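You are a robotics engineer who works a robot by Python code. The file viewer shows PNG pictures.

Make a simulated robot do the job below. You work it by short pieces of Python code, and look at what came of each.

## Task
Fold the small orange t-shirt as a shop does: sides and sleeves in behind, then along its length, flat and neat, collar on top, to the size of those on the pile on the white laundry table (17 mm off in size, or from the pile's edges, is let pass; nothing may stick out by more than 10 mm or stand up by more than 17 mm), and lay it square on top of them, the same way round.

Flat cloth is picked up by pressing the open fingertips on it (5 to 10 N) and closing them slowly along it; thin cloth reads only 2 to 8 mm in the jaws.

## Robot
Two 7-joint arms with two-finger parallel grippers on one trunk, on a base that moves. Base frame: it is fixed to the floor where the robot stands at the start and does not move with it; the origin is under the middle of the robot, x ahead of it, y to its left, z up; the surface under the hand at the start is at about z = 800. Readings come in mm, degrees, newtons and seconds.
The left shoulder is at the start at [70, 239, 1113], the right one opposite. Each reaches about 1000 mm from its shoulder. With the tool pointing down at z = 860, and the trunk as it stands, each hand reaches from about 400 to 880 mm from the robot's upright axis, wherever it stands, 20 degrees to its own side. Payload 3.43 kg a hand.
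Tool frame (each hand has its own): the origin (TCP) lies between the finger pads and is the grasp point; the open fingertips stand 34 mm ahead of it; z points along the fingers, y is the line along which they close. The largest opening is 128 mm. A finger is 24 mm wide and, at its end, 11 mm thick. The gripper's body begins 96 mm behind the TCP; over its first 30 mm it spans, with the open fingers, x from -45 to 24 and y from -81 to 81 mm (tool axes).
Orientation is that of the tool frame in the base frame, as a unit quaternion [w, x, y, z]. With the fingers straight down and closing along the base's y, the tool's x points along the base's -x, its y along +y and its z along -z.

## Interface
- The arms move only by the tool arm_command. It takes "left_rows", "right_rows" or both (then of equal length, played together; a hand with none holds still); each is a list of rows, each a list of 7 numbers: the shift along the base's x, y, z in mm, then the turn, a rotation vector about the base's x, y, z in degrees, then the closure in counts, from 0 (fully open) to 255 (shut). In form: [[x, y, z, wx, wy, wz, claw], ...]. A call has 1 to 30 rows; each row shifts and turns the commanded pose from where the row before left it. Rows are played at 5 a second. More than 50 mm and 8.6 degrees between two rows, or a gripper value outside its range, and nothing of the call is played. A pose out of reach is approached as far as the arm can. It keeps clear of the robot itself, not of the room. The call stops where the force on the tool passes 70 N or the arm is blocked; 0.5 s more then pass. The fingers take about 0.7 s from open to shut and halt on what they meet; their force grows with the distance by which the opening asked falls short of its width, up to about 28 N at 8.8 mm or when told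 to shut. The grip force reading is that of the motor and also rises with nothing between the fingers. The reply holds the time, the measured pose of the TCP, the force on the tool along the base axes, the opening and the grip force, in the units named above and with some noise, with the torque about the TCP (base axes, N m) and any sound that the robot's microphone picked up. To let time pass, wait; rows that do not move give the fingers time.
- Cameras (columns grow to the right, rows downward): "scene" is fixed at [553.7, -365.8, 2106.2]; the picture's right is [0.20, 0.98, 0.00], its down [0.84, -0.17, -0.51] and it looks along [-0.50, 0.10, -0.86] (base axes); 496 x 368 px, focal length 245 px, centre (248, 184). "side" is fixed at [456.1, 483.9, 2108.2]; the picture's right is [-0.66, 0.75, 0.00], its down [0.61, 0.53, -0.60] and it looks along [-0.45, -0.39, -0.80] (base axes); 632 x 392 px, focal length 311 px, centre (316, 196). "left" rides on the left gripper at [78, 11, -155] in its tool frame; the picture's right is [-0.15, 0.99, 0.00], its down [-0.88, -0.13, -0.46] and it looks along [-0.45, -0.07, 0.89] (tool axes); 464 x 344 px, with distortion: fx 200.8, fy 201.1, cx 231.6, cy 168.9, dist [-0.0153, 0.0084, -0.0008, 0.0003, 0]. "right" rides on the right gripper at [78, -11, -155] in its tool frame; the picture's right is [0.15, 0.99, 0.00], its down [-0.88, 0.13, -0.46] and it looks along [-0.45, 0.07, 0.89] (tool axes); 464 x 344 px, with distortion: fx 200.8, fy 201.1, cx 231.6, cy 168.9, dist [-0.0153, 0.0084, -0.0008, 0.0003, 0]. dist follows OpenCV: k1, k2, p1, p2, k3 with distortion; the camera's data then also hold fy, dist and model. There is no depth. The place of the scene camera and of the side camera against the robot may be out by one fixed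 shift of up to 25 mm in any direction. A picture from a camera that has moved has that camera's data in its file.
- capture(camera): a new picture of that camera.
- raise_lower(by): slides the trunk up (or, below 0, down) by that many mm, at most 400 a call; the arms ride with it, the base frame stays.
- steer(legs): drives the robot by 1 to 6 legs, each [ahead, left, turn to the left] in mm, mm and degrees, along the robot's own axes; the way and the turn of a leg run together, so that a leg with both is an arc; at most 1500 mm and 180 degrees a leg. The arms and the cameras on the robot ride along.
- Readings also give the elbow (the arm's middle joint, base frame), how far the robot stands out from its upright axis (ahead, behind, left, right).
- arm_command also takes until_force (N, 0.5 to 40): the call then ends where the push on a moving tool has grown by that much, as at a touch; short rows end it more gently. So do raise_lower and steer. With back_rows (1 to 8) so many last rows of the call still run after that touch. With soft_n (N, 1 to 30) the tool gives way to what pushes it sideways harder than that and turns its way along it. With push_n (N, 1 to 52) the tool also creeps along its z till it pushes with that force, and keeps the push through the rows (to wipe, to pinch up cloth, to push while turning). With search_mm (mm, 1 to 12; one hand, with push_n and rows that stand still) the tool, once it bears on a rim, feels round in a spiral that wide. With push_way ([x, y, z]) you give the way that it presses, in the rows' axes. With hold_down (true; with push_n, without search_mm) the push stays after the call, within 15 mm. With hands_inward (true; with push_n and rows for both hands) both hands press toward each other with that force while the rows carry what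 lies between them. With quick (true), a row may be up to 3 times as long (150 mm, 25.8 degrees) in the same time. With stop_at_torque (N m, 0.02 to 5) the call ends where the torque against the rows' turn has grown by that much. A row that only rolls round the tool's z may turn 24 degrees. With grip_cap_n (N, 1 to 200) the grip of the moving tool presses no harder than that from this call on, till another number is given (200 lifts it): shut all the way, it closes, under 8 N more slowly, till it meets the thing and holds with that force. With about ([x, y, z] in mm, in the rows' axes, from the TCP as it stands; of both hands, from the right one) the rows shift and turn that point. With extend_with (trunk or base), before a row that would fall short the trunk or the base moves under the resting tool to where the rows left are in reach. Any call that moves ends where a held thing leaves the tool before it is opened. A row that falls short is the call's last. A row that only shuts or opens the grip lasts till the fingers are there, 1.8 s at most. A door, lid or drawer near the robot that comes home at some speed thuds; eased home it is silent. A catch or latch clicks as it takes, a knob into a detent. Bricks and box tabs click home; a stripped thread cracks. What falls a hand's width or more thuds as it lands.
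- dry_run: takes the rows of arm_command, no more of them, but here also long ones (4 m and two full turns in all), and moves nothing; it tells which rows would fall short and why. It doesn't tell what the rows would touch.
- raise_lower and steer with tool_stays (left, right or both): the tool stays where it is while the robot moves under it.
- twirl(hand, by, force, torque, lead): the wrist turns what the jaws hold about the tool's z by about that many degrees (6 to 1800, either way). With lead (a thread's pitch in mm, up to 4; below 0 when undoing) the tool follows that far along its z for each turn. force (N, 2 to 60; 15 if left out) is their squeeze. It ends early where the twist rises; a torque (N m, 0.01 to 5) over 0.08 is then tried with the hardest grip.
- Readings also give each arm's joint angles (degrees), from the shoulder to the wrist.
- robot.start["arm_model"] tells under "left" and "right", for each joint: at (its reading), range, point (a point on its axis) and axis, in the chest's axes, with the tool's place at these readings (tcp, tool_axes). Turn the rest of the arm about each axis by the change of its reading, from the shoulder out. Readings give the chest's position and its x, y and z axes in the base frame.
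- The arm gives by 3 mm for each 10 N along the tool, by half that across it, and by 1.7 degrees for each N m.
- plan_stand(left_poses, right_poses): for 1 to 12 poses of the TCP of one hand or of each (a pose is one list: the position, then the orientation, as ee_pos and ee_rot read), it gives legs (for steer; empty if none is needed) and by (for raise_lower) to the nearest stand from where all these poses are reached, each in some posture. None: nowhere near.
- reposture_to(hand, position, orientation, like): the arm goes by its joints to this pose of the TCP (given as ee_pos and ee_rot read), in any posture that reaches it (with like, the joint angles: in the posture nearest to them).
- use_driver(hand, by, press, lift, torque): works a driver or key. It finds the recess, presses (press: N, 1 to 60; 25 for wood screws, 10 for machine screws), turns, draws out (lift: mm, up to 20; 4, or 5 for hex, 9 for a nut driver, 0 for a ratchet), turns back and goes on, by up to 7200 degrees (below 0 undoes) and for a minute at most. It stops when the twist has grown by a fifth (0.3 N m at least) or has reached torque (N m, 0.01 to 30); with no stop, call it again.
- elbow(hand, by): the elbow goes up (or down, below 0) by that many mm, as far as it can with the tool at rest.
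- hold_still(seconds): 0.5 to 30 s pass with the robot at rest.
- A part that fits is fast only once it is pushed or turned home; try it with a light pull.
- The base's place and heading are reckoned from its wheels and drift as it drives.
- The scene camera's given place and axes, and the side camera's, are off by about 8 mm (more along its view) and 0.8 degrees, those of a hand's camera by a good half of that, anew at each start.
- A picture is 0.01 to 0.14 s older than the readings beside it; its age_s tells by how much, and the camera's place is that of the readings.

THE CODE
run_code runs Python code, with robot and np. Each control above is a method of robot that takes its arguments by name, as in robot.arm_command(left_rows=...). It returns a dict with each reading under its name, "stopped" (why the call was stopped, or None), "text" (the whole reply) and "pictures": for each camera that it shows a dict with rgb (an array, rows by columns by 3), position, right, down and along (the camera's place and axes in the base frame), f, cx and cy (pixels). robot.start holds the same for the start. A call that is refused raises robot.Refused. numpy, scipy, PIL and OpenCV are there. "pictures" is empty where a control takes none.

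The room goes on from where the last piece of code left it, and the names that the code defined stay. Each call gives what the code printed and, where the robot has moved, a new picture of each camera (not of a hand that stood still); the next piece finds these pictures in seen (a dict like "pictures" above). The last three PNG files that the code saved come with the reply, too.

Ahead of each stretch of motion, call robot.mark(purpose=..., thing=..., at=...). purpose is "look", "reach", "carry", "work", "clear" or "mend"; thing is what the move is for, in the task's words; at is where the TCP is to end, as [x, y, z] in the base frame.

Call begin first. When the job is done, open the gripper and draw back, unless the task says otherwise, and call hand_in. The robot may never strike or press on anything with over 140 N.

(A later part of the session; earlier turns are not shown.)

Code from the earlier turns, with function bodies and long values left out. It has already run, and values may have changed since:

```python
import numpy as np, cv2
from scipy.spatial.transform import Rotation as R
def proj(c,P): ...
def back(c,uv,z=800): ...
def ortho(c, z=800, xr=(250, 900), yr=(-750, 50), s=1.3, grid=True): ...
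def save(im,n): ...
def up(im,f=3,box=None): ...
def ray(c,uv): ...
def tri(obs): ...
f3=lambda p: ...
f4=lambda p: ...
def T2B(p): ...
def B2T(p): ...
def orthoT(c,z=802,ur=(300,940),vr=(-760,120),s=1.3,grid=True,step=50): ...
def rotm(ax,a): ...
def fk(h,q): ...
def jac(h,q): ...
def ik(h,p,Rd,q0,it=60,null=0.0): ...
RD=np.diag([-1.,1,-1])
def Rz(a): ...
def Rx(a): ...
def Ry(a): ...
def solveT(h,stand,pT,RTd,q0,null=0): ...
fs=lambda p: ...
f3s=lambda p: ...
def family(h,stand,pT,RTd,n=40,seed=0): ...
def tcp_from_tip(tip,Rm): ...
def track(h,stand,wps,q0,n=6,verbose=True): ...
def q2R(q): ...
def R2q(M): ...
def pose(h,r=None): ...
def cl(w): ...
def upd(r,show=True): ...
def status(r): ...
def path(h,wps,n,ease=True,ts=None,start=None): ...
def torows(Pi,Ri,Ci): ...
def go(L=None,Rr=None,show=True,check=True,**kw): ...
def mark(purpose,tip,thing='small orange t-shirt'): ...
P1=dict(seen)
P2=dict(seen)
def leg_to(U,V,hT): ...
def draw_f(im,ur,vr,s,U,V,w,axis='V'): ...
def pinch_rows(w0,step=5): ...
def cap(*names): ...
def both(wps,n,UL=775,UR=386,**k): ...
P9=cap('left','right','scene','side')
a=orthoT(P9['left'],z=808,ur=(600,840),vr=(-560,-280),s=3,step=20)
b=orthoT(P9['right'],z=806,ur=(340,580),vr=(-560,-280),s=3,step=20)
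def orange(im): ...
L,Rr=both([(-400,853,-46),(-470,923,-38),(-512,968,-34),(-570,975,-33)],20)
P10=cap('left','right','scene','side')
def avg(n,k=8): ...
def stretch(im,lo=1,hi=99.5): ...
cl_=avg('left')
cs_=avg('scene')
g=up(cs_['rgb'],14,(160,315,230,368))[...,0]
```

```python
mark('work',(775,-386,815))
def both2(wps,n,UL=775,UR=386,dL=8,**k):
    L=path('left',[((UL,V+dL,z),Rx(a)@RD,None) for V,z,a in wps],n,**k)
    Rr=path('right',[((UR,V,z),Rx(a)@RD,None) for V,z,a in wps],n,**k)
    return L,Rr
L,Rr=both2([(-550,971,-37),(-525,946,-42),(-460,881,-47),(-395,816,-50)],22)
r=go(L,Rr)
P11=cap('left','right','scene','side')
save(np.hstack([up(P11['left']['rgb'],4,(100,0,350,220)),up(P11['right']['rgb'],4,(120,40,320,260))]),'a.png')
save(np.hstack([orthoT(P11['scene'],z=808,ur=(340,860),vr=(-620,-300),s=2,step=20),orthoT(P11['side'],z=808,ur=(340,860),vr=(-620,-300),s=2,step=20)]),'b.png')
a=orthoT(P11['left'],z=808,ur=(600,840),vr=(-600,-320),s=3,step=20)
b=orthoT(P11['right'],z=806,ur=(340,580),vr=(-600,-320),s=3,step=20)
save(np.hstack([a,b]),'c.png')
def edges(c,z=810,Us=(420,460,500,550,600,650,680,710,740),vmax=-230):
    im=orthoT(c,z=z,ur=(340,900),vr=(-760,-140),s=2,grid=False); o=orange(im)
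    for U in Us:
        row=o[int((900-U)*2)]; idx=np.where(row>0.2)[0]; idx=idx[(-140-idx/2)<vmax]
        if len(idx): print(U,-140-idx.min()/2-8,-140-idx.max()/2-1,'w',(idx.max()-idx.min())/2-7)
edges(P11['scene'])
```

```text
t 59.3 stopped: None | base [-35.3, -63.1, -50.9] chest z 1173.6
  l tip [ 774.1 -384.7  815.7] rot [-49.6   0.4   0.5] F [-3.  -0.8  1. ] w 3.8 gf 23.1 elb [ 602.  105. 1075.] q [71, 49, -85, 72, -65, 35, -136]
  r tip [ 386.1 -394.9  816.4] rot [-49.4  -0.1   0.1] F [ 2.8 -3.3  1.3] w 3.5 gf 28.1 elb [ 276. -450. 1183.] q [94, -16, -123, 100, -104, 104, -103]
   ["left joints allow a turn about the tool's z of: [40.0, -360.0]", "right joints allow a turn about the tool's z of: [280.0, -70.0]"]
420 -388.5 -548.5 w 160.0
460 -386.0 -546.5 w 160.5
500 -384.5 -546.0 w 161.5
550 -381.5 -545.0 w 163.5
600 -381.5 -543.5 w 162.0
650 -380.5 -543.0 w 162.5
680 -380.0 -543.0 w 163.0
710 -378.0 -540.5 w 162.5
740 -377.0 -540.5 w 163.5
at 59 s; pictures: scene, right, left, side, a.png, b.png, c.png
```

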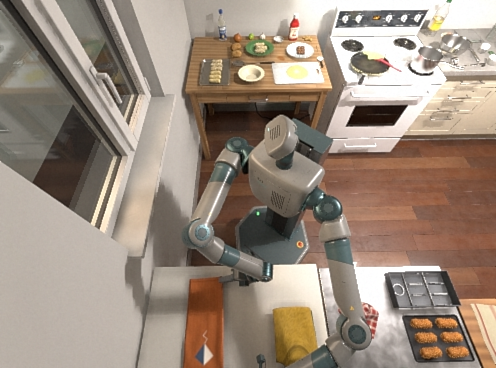

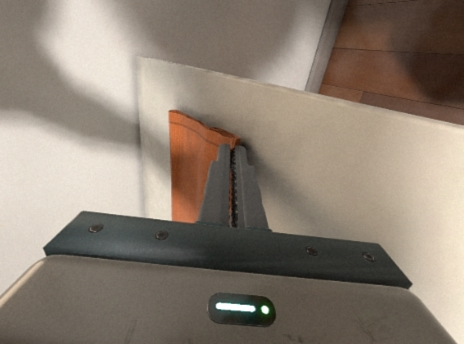

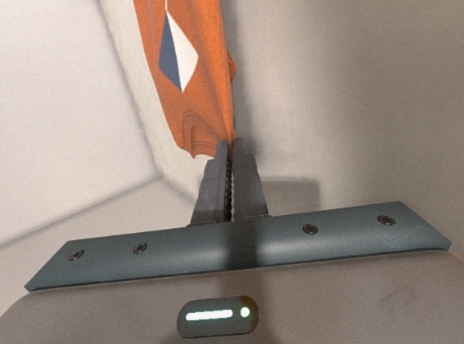

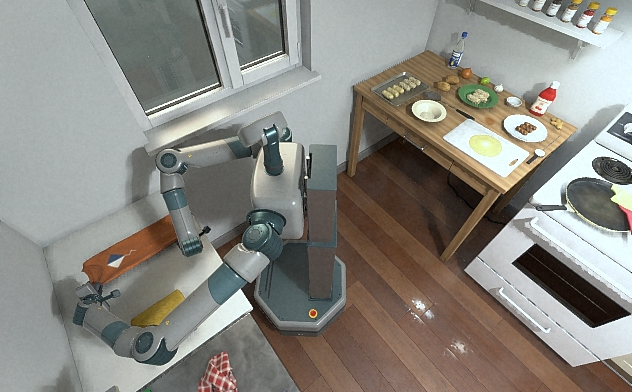

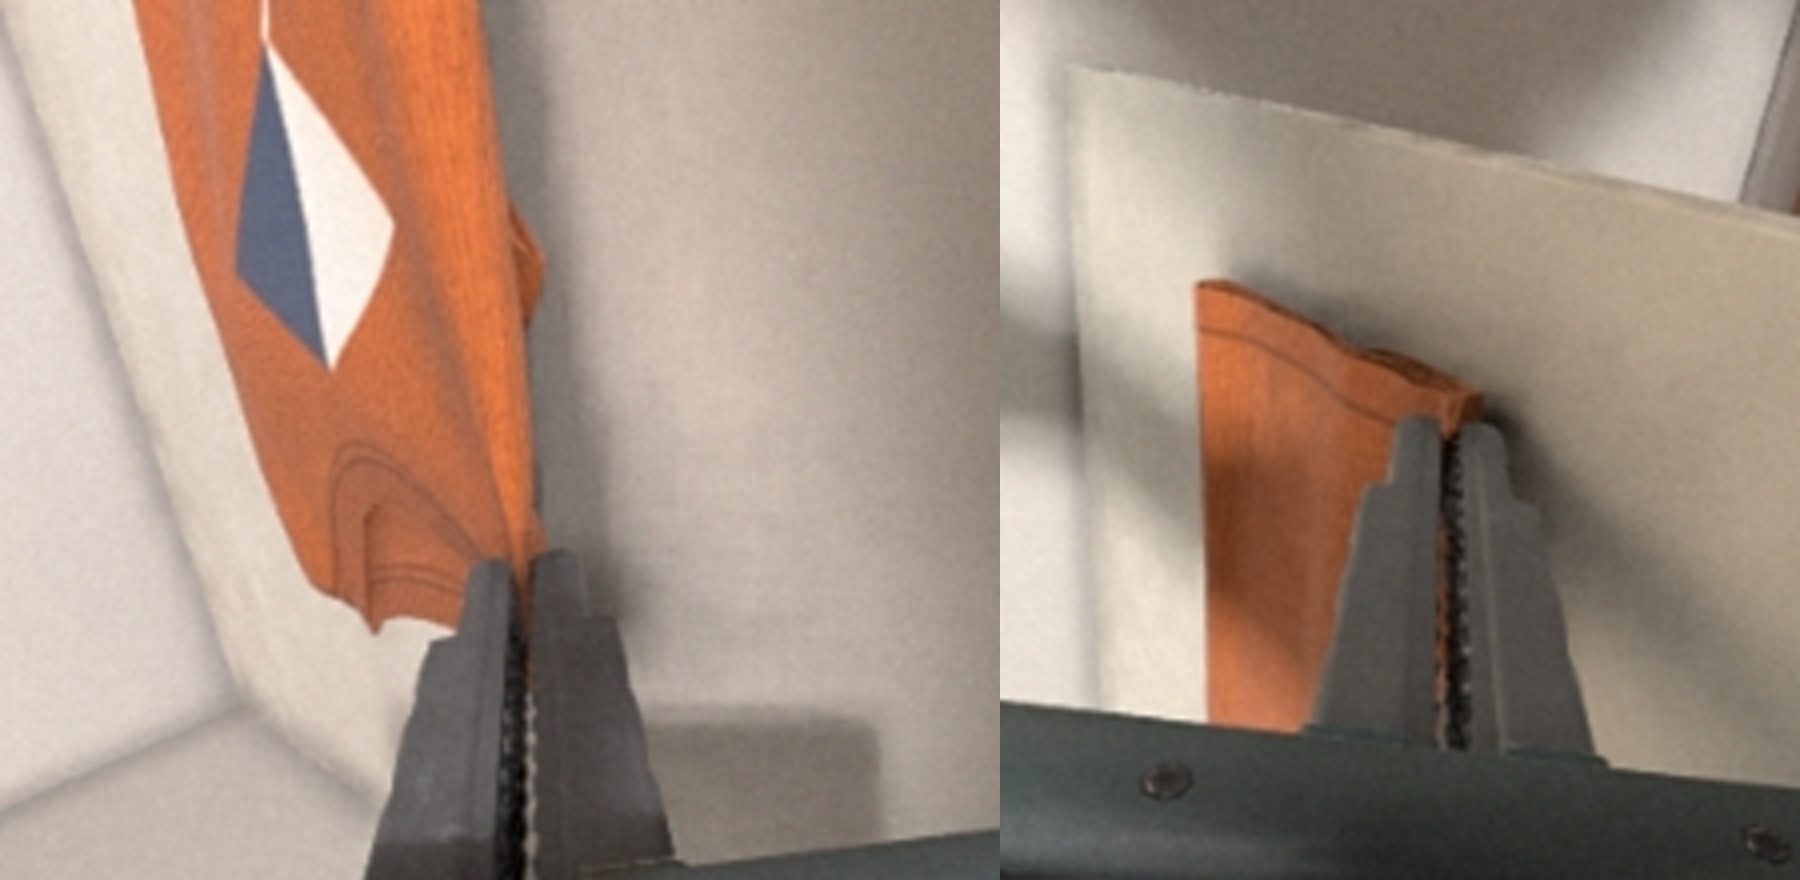

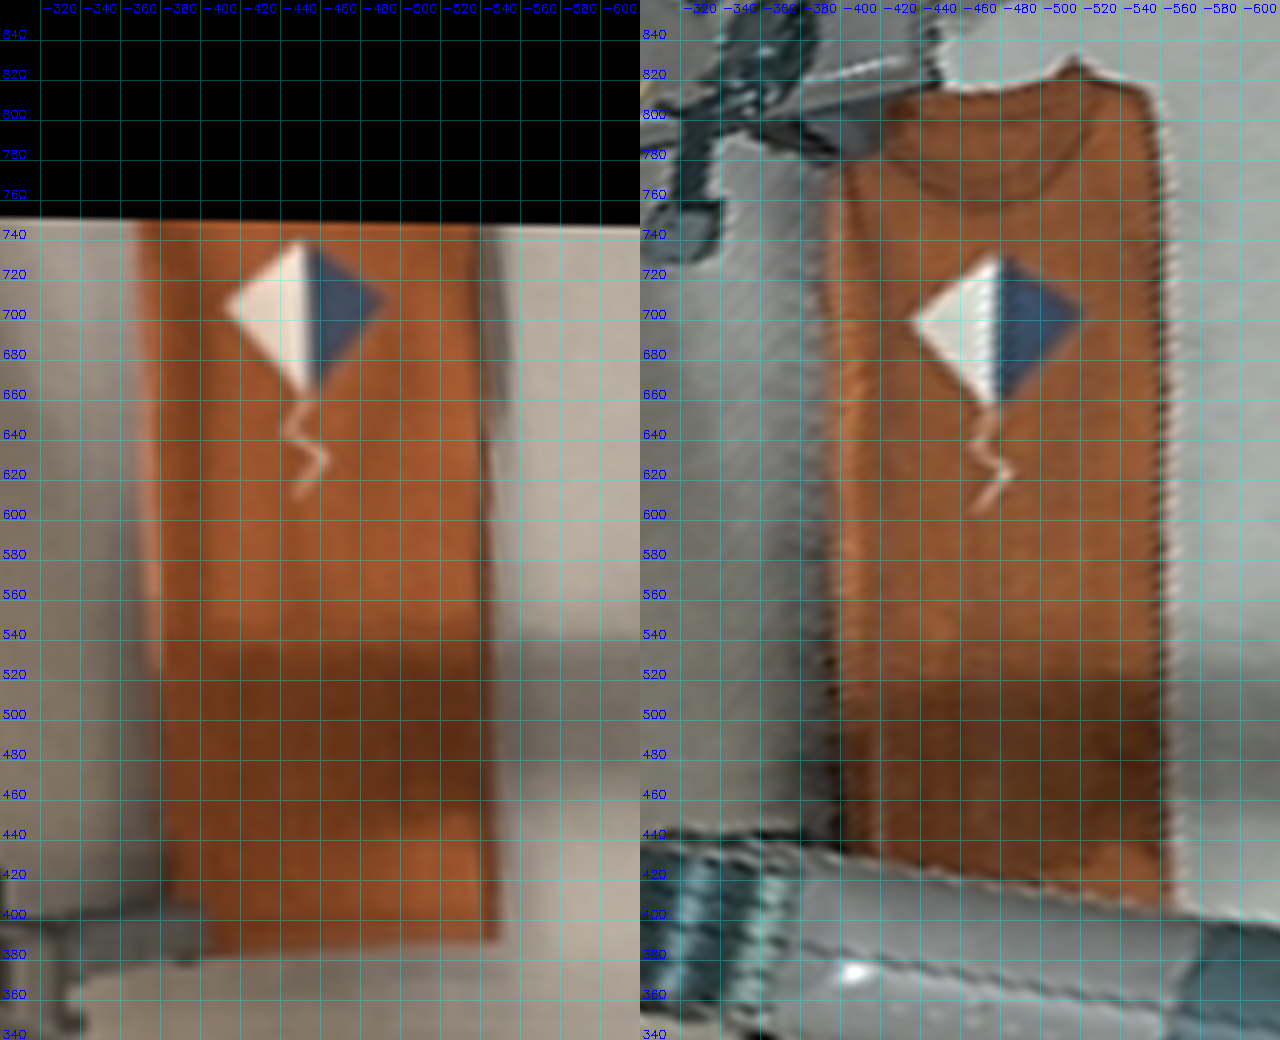

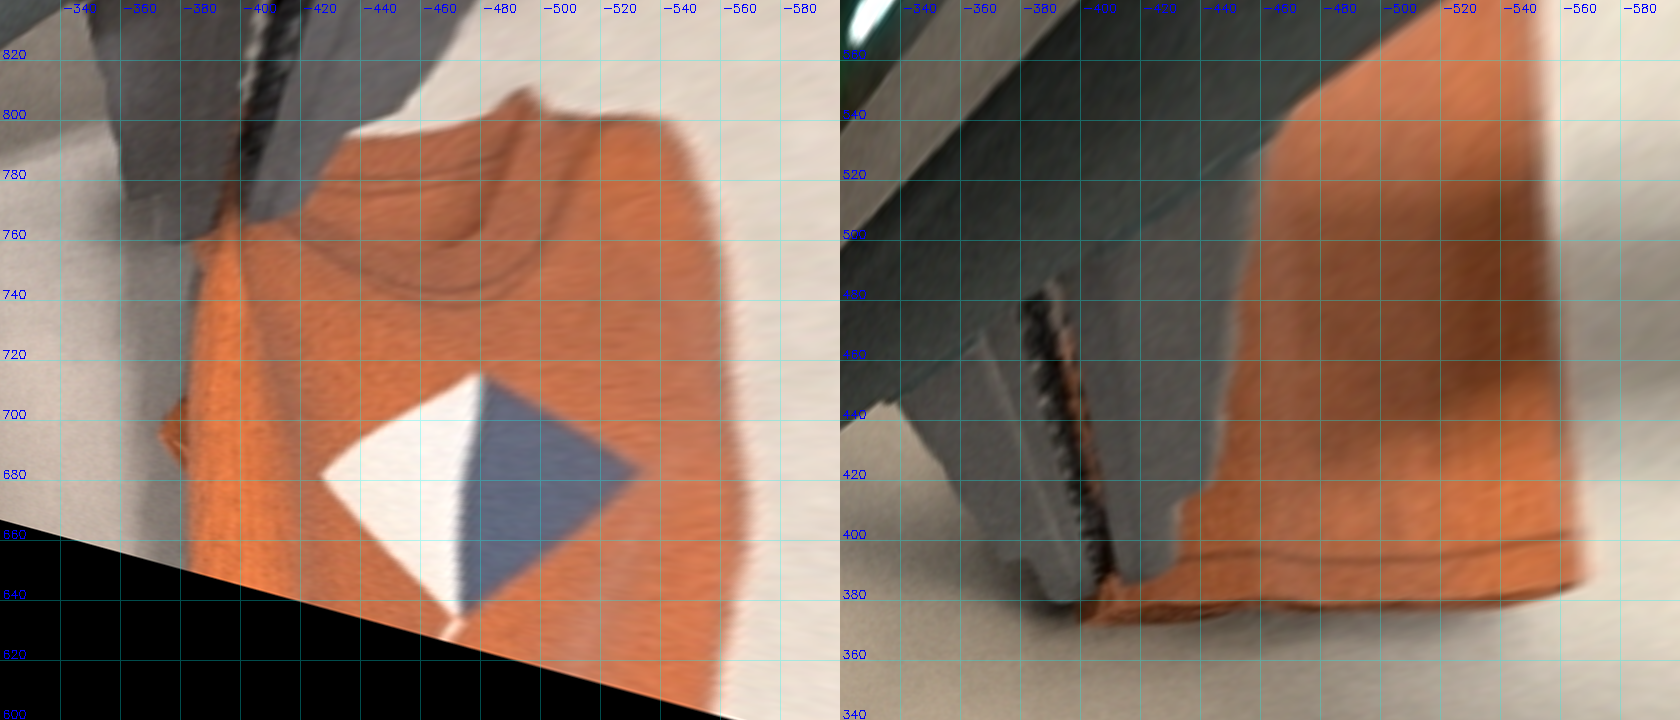

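```python
def RgL(sp,pitch=0,yaw=0): return Rz(yaw)@Ry(-pitch)@Rx(-sp)@Rz(90)@RD
def RgR(sp,pitch=0,yaw=0): return Rz(yaw)@Ry(-pitch)@Rx(sp)@Rz(-90)@RD
for st in [(-90,-70,-12,1173),(-100,-90,-8,1200),(-110,-110,-5,1200)]:
    print(st)
    for h,V,Rg,q0,Vp in (('left',-392,RgL,[92,29,-99,90,-88,82,3],0),('right',-525,RgR,[90,2,-98,56,-85,83,-69],-133)):
        wp=[('pre',(586,V,900),Rg(15)),('grasp',(586,V,806),Rg(15)),('top',(600,V+30,1050),Rg(15,12)),('far',(750,Vp,1055),Rg(15,28)),('mid',(640,Vp,940),Rg(15,40)),('end',(535,Vp,848),Rg(15,52))]
        track(h,st,wp,q0)
# how much splay keeps the two hands apart?  (dry runs only)
for sp in (8,12,15,18,21):
    A=path('left',[((700,-250,1000),RD,None),((560,-250,900),RgL(sp),None)],12)
    B=path('right',[((400,-420,1000),RD,None),((560,-383,900),RgR(sp),None)],12)
    print(sp,robot.dry_run(left_rows=A,right_rows=B)['text'])
```

```text
(-90, -70, -12, 1173)
l pre      [ 89.  -9. -92.  44. -83.  75. -26.] err 0 0.0 elbow [ 413.  -32. 1169.] wrist [ 586. -322. 1161.]
l grasp    [ 81. -11. -92.  39. -88.  70. -29.] err 0 0.0 elbow [ 403.  -41. 1109.] wrist [ 586. -322. 1067.]
l top      [104.  -2. -93.  60. -83.  76. -17.] err 0 0.0 elbow [ 421.   21. 1274.] wrist [ 546. -292. 1305.]
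l far      [ 98.  40. -87.  83. -99.  71. -37.] err 0 0.0 elbow [ 415.  326. 1227.] wrist [ 628.   70. 1285.]
l mid      [  77.   50.  -79.  118. -132.   72.  -12.] err 0 0.0 elbow [ 376.  393. 1114.] wrist [ 472.   70. 1140.]
l end      [  43.   50.  -62.  136. -163.   82.  -11.] err 12 3.6 elbow [301. 409. 966.] wrist [ 343.   78. 1025.]
r pre      [ 89.  34. -90.  52. -76.  88. -84.] err 0 0.0 elbow [ 248. -599. 1166.] wrist [ 586. -595. 1161.]
r grasp    [ 80.  32. -88.  49. -79.  82. -88.] err 0 0.0 elbow [ 251. -589. 1113.] wrist [ 586. -595. 1067.]
r top      [100.  38. -87.  65. -75.  86. -75.] err 0 0.0 elbow [ 219. -622. 1238.] wrist [ 546. -565. 1305.]
r far      [ 99.   1. -89.  51. -88.  66. -55.] err 0 0.0 elbow [ 344. -382. 1242.] wrist [ 628. -203. 1285.]
r mid      [  86.   18.  -90.   97. -127.   61.  -19.] err 0 0.0 elbow [ 312. -501. 1145.] wrist [ 472. -203. 1140.]
r end      [  63.   24.  -86.  119. -164.   72.  -10.] err 0 0.0 elbow [ 249. -531.  992.] wrist [ 329. -203. 1009.]
(-100, -90, -8, 1200)
l pre      [ 87. -14. -91.  36. -84.  75. -33.] err 0 0.0 elbow [ 382.  -53. 1177.] wrist [ 586. -322. 1161.]
l grasp    [ 78. -18. -90.  27. -89.  70. -39.] err 0 0.0 elbow [ 363.  -73. 1120.] wrist [ 586. -322. 1067.]
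l top      [101.  -5. -93.  57. -84.  75. -21.] err 0 0.0 elbow [ 401.   13. 1282.] wrist [ 546. -292. 1305.]
l far      [ 96.  35. -87.  78. -98.  68. -41.] err 0 0.0 elbow [ 392.  309. 1240.] wrist [ 628.   70. 1285.]
l mid      [  74.   46.  -79.  113. -134.   68.  -17.] err 0 0.0 elbow [ 345.  383. 1120.] wrist [ 472.   70. 1140.]
l end      [  26.   43.  -40.  130. -158.   77.  -32.] err 34 6.9 elbow [204. 392. 919.] wrist [ 352.  108. 1026.]
r pre      [ 86.  39. -89.  57. -77.  85. -81.] err 0 0.0 elbow [ 249. -623. 1177.] wrist [ 586. -595. 1161.]
r grasp    [ 77.  36. -87.  52. -80.  79. -85.] err 0 0.0 elbow [ 253. -609. 1125.] wrist [ 586. -595. 1067.]
r top      [ 97.  43. -87.  71. -77.  84. -71.] err 0 0.0 elbow [ 223. -647. 1247.] wrist [ 546. -565. 1305.]
r far      [ 97.   5. -90.  54. -91.  64. -51.] err 0 0.0 elbow [ 354. -399. 1254.] wrist [ 628. -203. 1285.]
r mid      [  83.   20.  -89.   97. -131.   62.  -17.] err 0 0.0 elbow [ 323. -506. 1150.] wrist [ 472. -203. 1140.]
r end      [  80.   24. -109.  117. -162.   66.   12.] err 18 3.4 elbow [ 305. -533. 1123.] wrist [ 342. -213. 1022.]
(-110, -110, -5, 1200)
l pre      [ 86. -18. -90.  30. -84.  76. -39.] err 0 0.0 elbow [ 357.  -74. 1175.] wrist [ 586. -322. 1161.]
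l grasp    [ 78. -22. -90.  20. -88.  70. -45.] err 2 0.2 elbow [ 336.  -98. 1122.] wrist [ 584. -321. 1067.]
l top      [101.  -7. -93.  54. -84.  75. -25.] err 0 0.0 elbow [ 381.    2. 1279.] wrist [ 546. -292. 1305.]
l far      [ 96.  32. -87.  72. -96.  67. -46.] err 0 0.0 elbow [ 372.  288. 1242.] wrist [ 628.   70. 1285.]
l mid      [  75.   44.  -79.  109. -132.   66.  -21.] err 0 0.0 elbow [ 320.  371. 1121.] wrist [ 472.   70. 1140.]
l end      [  23.   37.  -36.  127. -162.   76.  -40.] err 22 3.6 elbow [161. 349. 883.] wrist [ 338.   93. 1013.]
r pre      [ 85.  42. -88.  60. -78.  84. -78.] err 0 0.0 elbow [ 252. -642. 1177.] wrist [ 586. -595. 1161.]
r grasp    [ 77.  40. -86.  56. -81.  78. -81.] err 0 0.0 elbow [ 255. -629. 1125.] wrist [ 586. -595. 1067.]
r top      [ 97.  46. -86.  73. -78.  83. -68.] err 0 0.0 elbow [ 228. -663. 1245.] wrist [ 546. -565. 1305.]
r far      [ 97.   6. -90.  54. -92.  64. -50.] err 0 0.0 elbow [ 358. -405. 1254.] wrist [ 628. -203. 1285.]
r mid      [  83.   21.  -90.   97. -131.   62.  -15.] err 0 0.0 elbow [ 332. -510. 1153.] wrist [ 472. -203. 1140.]
r end      [  88.   21. -118.  116. -162.   66.   23.] err 18 3.0 elbow [ 332. -514. 1170.] wrist [ 340. -210. 1020.]
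8 every row is in reach
12 every row is in reach
15 every row is in reach
18 every row is in reach
21 every row is in reach
at 61 s; pictures: scene, side
```

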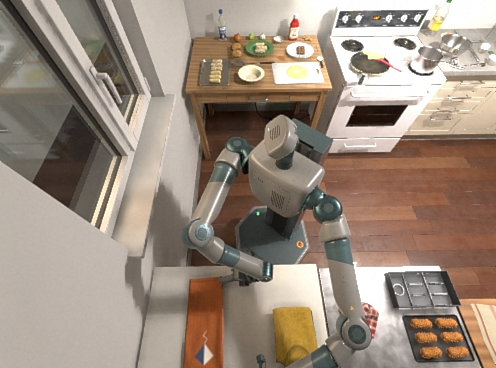

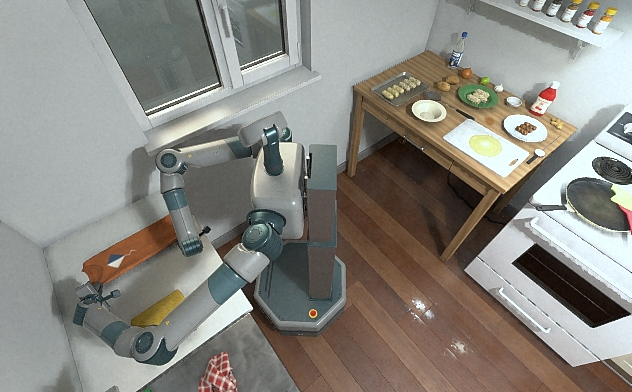

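```python
for sp,gap in ((4,133),(0,133),(0,100),(0,60)):
    A=path('left',[((700,-250,1000),RD,None),((560,-250,900),RgL(sp),None)],12)
    B=path('right',[((400,-420,1000),RD,None),((560,-250-gap,900),RgR(sp),None)],12)
    print(sp,gap,robot.dry_run(left_rows=A,right_rows=B)['text'])
# overlay tool-frame marks on the side picture taken with the right hand high
c=P1['side']; im=up(c['rgb'],10,(60,125,150,225)).copy()
p=T2B([478.8,-375.9,1155.9+34]); Rm=RD
off=T2B([6,-12,0])
for x,z in ((0,34),(78,-155),(100,-155),(-45,-96),(24,-96),(-65,-160),(0,-236)):
    uv=proj(c,p+off+Rm@np.array([x,0,z]))[0]; cv2.circle(im,(int((uv[0]-60+.5)*10),int((uv[1]-125+.5)*10)),5,(255,0,0),-1)
save(im,'a.png')
```

```text
4 133 every row is in reach
0 133 every row is in reach
0 100 right hand would fall short: row 11, 12 (row 11: the arm would meet the other arm; short by 29.0 mm and 11.0 degrees; another posture of the arm reaches the last pose; with extend_with the robot looks for a place from which the rows are in reach)
0 60 right hand would fall short: row 10, 11, 12 (row 10: the arm would meet the other arm; short by 13.0 mm and 5.0 degrees; another posture of the arm reaches the last pose; with extend_with the robot looks for a place from which the rows are in reach)
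at 61 s; pictures: scene, side, a.png
```

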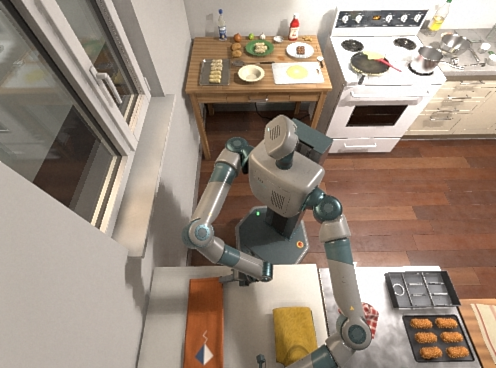

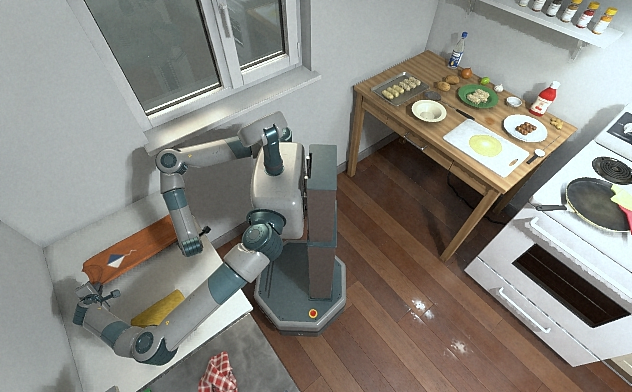

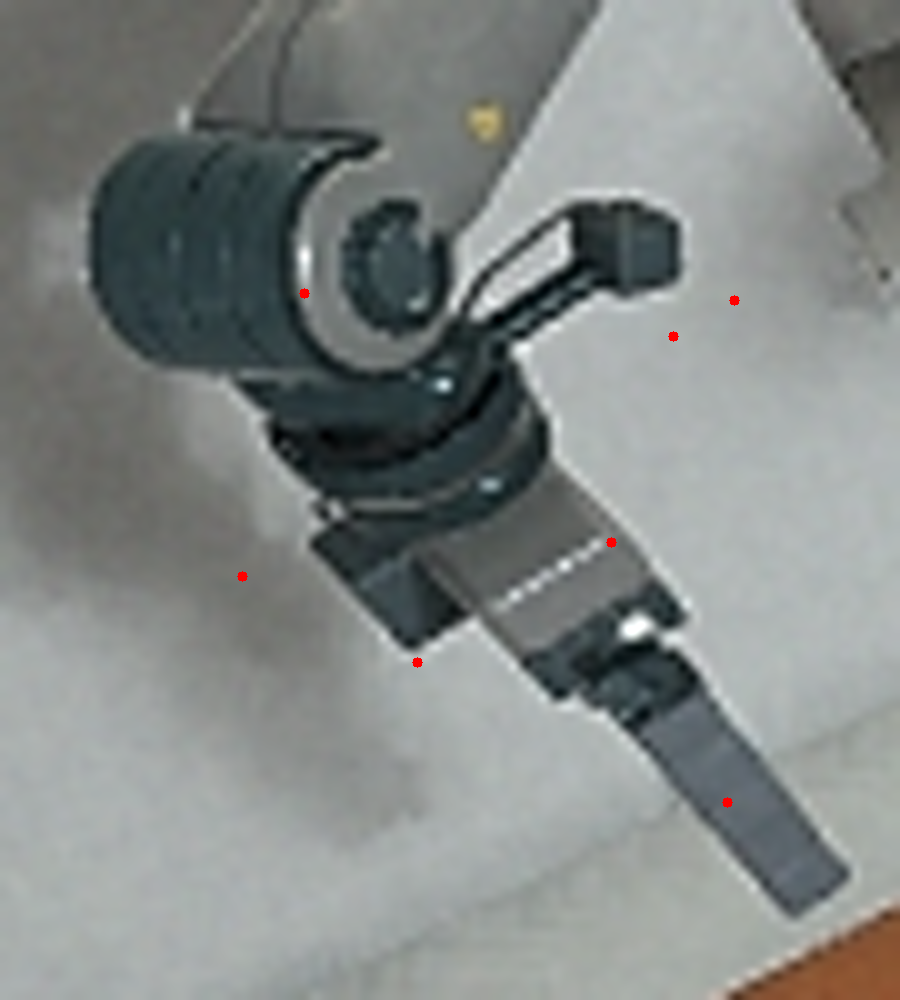

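```python
mark('clear',(775,-335,850))
def release_rows(h,w,way,lift,n=5):
    p,Rm=pose(h); way=np.array(way,float)
    Pi=[p,p+[0,0,lift],p+[0,0,lift]]+[p+[0,0,lift]+way*s for s in np.linspace(0,1,n+1)[1:]**1.5]
    return torows(Pi,[Rm]*len(Pi),[255]+[cl(w)]*(len(Pi)-1))
L=release_rows('left',15,(0,55,28),2); Rr=release_rows('right',15,(0,55,28),2)
r=go(L,Rr)
P12=cap('left','right','scene','side')
save(np.hstack([up(P12['left']['rgb'],4,(100,0,350,220)),up(P12['right']['rgb'],4,(120,40,320,260))]),'a.png')
save(np.hstack([orthoT(P12['scene'],z=808,ur=(340,860),vr=(-620,-300),s=2,step=20),orthoT(P12['side'],z=808,ur=(340,860),vr=(-620,-300),s=2,step=20)]),'b.png')
a=orthoT(P12['left'],z=808,ur=(600,840),vr=(-600,-320),s=3,step=20)
b=orthoT(P12['right'],z=806,ur=(340,580),vr=(-600,-320),s=3,step=20)
save(np.hstack([a,b]),'c.png'); edges(P12['scene'])
```

```text
t 62.4 stopped: None | base [-35.3, -63.0, -50.9] chest z 1173.6
  l tip [ 774.1 -329.7  845.8] rot [-50.    0.2   0.3] F [-2.  -0.5  0.8] w 14.9 gf 0.0 elb [ 598.  160. 1096.] q [72, 57, -85, 80, -64, 36, -136]
  r tip [ 385.5 -339.4  845.9] rot [-50.   -0.    0.1] F [ 2.3 -3.5  1.2] w 15.4 gf 0.1 elb [ 289. -410. 1193.] q [95, -22, -118, 98, -99, 108, -101]
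   ["left joints allow a turn about the tool's z of: [40.0, -360.0]", "right joints allow a turn about the tool's z of: [270.0, -70.0]"]
420 -385.0 -549.5 w 164.5
460 -384.5 -547.0 w 162.5
500 -383.5 -546.5 w 163.0
550 -381.5 -546.5 w 165.0
600 -380.5 -544.0 w 163.5
650 -378.5 -543.5 w 165.0
680 -377.5 -543.5 w 166.0
710 -375.0 -541.0 w 166.0
740 -371.5 -540.0 w 168.5
at 62 s; pictures: scene, right, left, side, a.png, b.png, c.png
```

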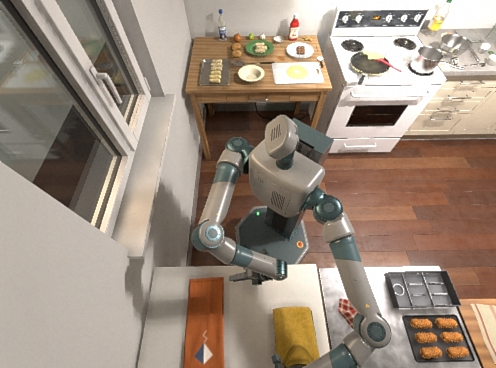

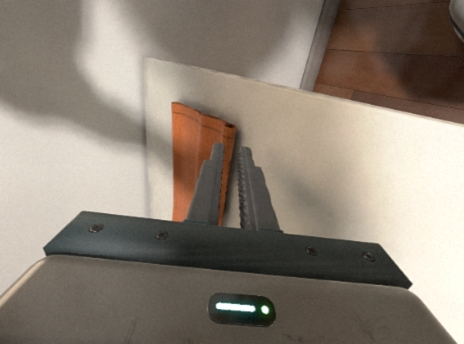

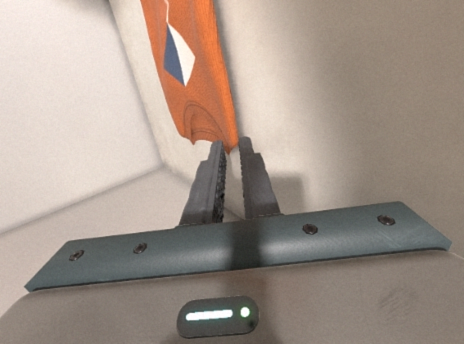

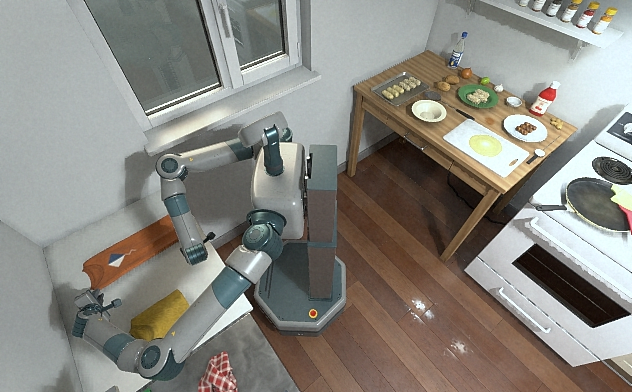

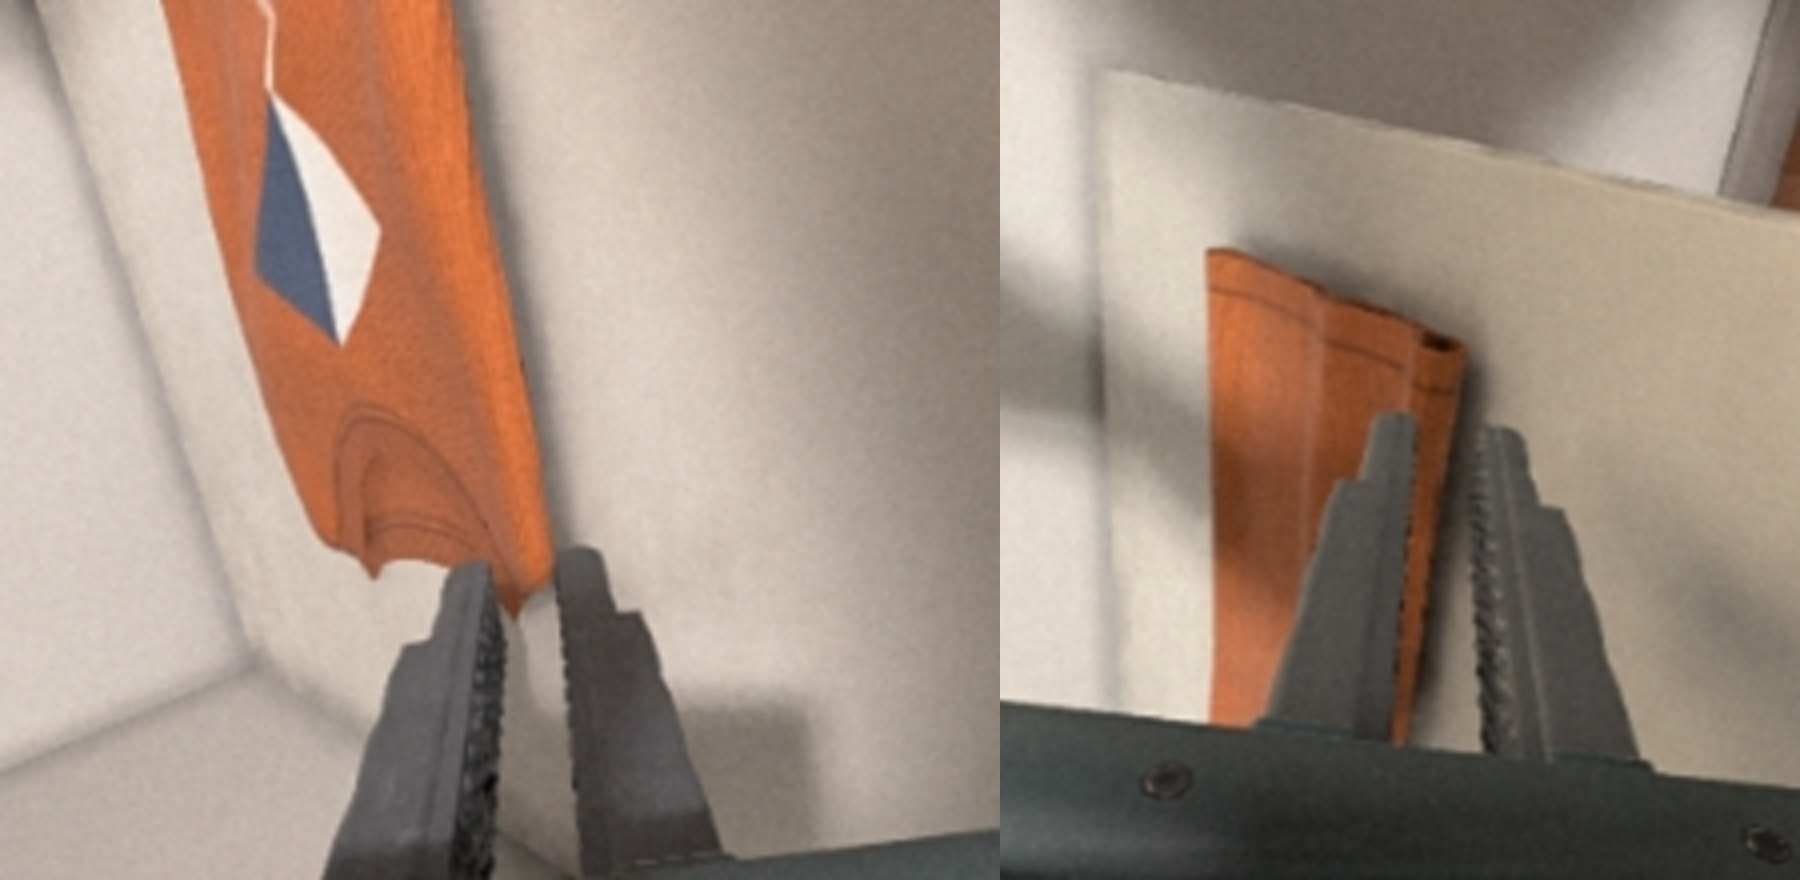

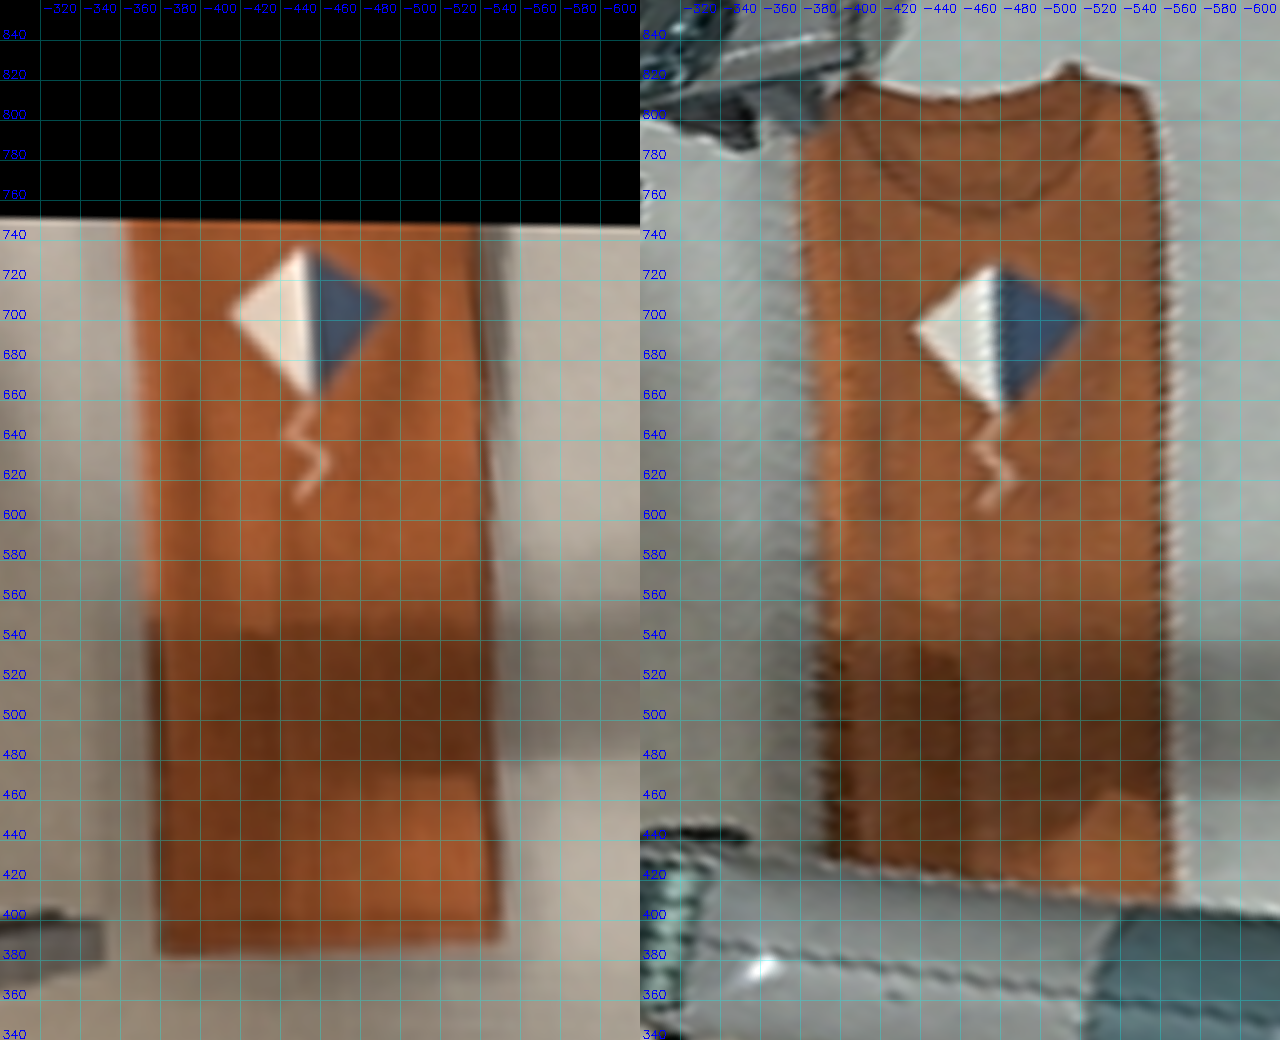

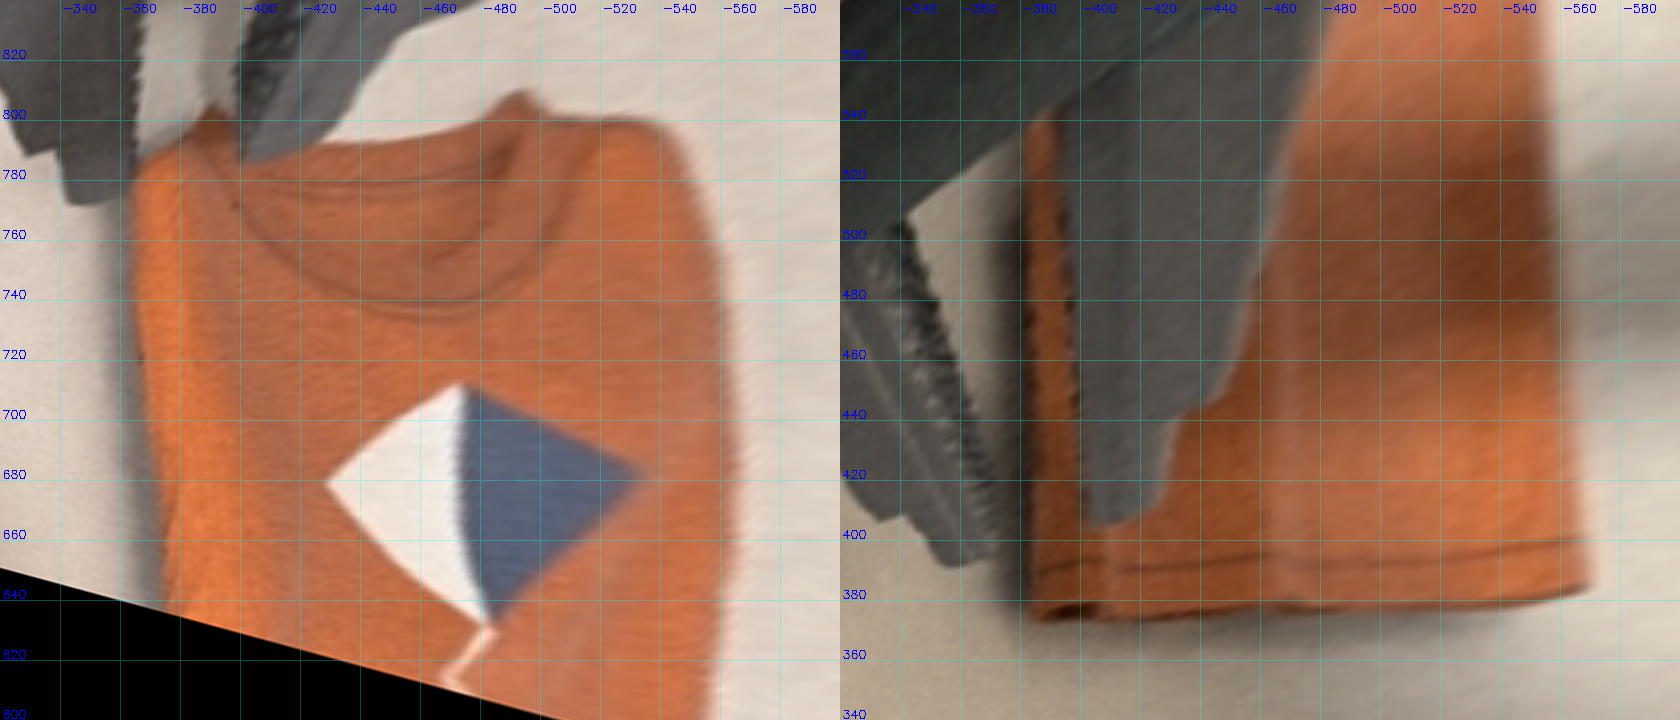

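```python
def replay(h,rows):
    p,Rm=pose(h); T=p-34*Rm[:,2]; out=[]
    for r_ in rows:
        T=T+B2T(r_[:3]); Rm=R.from_rotvec(np.radians(B2T(r_[3:6]))).as_matrix()@Rm; out.append((T,Rm))
    return out
def spheres(h,T,Rm):
    s=[((82,11 if h=='left' else -11,-168),22),((45,0,-175),15),((0,0,-236),62),((0,0,-180),45),((-35,0,-140),25)]+[((0,y,-120),30) for y in (-60,-30,0,30,60)]
    return [(T+Rm@np.array(c,float),r_) for c,r_ in s]
def clearance(L,Rr):
    return [round(min(np.linalg.norm(a-b)-ra-rb for a,ra in spheres('left',*x) for b,rb in spheres('right',*y))) for x,y in zip(replay('left',L),replay('right',Rr))]
L=path('left',[((730,-320,905),Rx(-32)@Rz(25)@RD,cl(30)),((590,-370,950),RgL(12),cl(64))],18)
Rr=path('right',[((410,-360,905),Rx(-28)@Rz(-25)@RD,cl(30)),((550,-505,950),RgR(12),cl(64))],18)
print(clearance(L,Rr), np.linalg.norm(np.array(L)[:,3:6],axis=1).max(), np.linalg.norm(np.array(Rr)[:,3:6],axis=1).max())
print(robot.dry_run(left_rows=L,right_rows=Rr)['text'])
for s in np.linspace(0,1,5):
    st=(-23-67*s,-68-2*s,-40.3+28.3*s,1173)
    print(st)
    track('left',st,[('x',(590,-370,950),RgL(12))],[92,29,-99,90,-88,82,3]); track('right',st,[('x',(550,-505,950),RgR(12))],[90,2,-98,56,-85,83,-69])
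```

```text
[223, 217, 209, 199, 186, 171, 151, 131, 112, 89, 70, 57, 52, 56, 53, 39, 30, 27] 7.215083890182905 8.01913648474738
every row is in reach
(np.float64(-23.0), np.float64(-68.0), np.float64(-40.3), 1173)
l x        [ 95.  38. -92.  96. -87.  79.   9.] err 0 0.0 elbow [ 609.   24. 1206.] wrist [ 590. -314. 1214.]
r x        [ 94.   2. -93.  47. -73.  90. -85.] err 0 0.0 elbow [ 212. -555. 1206.] wrist [ 550. -561. 1214.]
(np.float64(-39.75), np.float64(-68.5), np.float64(-33.224999999999994), 1173)
l x        [ 96.  27. -94.  86. -85.  78.   2.] err 0 0.0 elbow [ 569.   24. 1213.] wrist [ 590. -314. 1214.]
r x        [ 95.  11. -93.  53. -73.  89. -81.] err 0 0.0 elbow [ 212. -580. 1207.] wrist [ 550. -561. 1214.]
(np.float64(-56.5), np.float64(-69.0), np.float64(-26.15), 1173)
l x        [ 96.  17. -94.  75. -83.  77.  -6.] err 0 0.0 elbow [ 525.   18. 1215.] wrist [ 590. -314. 1214.]
r x        [ 95.  21. -93.  59. -73.  88. -78.] err 0 0.0 elbow [ 214. -600. 1207.] wrist [ 550. -561. 1214.]
(np.float64(-73.25), np.float64(-69.5), np.float64(-19.074999999999996), 1173)
l x        [ 95.   5. -94.  62. -81.  78. -15.] err 0 0.0 elbow [ 475.    4. 1212.] wrist [ 590. -314. 1214.]
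r x        [ 95.  30. -93.  64. -74.  88. -75.] err 0 0.0 elbow [ 217. -616. 1205.] wrist [ 550. -561. 1214.]
(np.float64(-90.0), np.float64(-70.0), np.float64(-11.999999999999996), 1173)
l x        [ 94.  -8. -92.  44. -80.  80. -26.] err 0 0.0 elbow [ 415.  -25. 1204.] wrist [ 590. -314. 1214.]
r x        [ 94.  39. -92.  68. -76.  88. -73.] err 0 0.0 elbow [ 219. -628. 1201.] wrist [ 550. -561. 1214.]
at 62 s; pictures: scene, side
```

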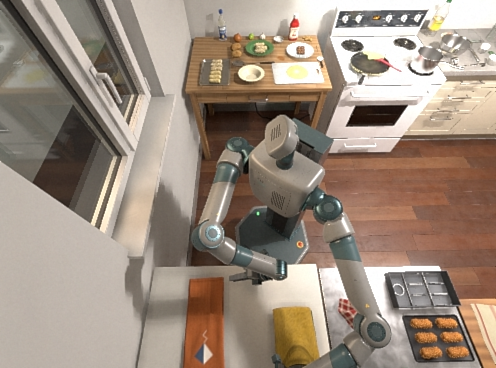

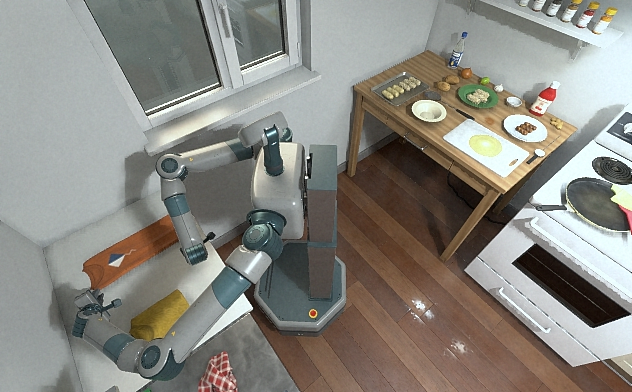

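```python
mark('reach',(586,-395,810))
L=path('left',[((730,-318,905),Rx(-32)@Rz(25)@RD,cl(30)),((586,-358,950),RgL(12),cl(64))],18)
Rr=path('right',[((415,-360,905),Rx(-28)@Rz(-25)@RD,cl(30)),((570,-498,950),RgR(12),cl(64))],18)
print(min(clearance(L,Rr)))
r=go(L,Rr)
if r is not None and r['stopped'] is None:
    P13=cap('left','right')
    r=upd(robot.steer(legs=[leg_to(-88,-68,-14)],tool_stays='both'))
    P14=cap('left','right','scene','side')
    save(np.hstack([orthoT(P14['left'],z=810,ur=(350,850),vr=(-600,-300),s=2.2,step=20),orthoT(P14['right'],z=810,ur=(350,850),vr=(-600,-300),s=2.2,step=20)]),'a.png')
```

```text
21
t 66.6 stopped: None | base [-35.3, -63.1, -50.9] chest z 1172.5
  l tip [ 585.7 -358.3  950.4] rot [-9.6  9.6 89.5] F [-0.2  0.3  0.4] w 62.9 gf 0.1 elb [ 605.   36. 1263.] q [107, 40, -107, 102, -81, 69, 10]
  r tip [ 571.4 -498.2  950.8] rot [  9.7   9.1 -89.7] F [-1.3 -0.1 -0.6] w 62.4 gf 0.0 elb [ 227. -544. 1202.] q [94, -1, -90, 43, -75, 91, -85]
   ["left joints allow a turn about the tool's z of: [180.0, -170.0]", "right joints allow a turn about the tool's z of: [260.0, -80.0]"]
t 70.8 stopped: None | base [-98.8, -55.0, -25.5] chest z 1173.4
  l tip [ 584.3 -366.4  950.3] rot [-8.9  9.4 89.3] F [-0.5  0.6 -0.3] w 62.9 gf 0.0 elb [ 444.    1. 1235.] q [99, 0, -100, 58, -73, 75, -20]
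  r tip [ 568.4 -506.4  949.8] rot [ 10.    9.3 -90.4] F [-0.3 -0.7 -0.7] w 62.4 gf 0.1 elb [ 228. -620. 1202.] q [94, 34, -92, 64, -76, 88, -74]
at 71 s; pictures: scene, right, left, side, a.png
```

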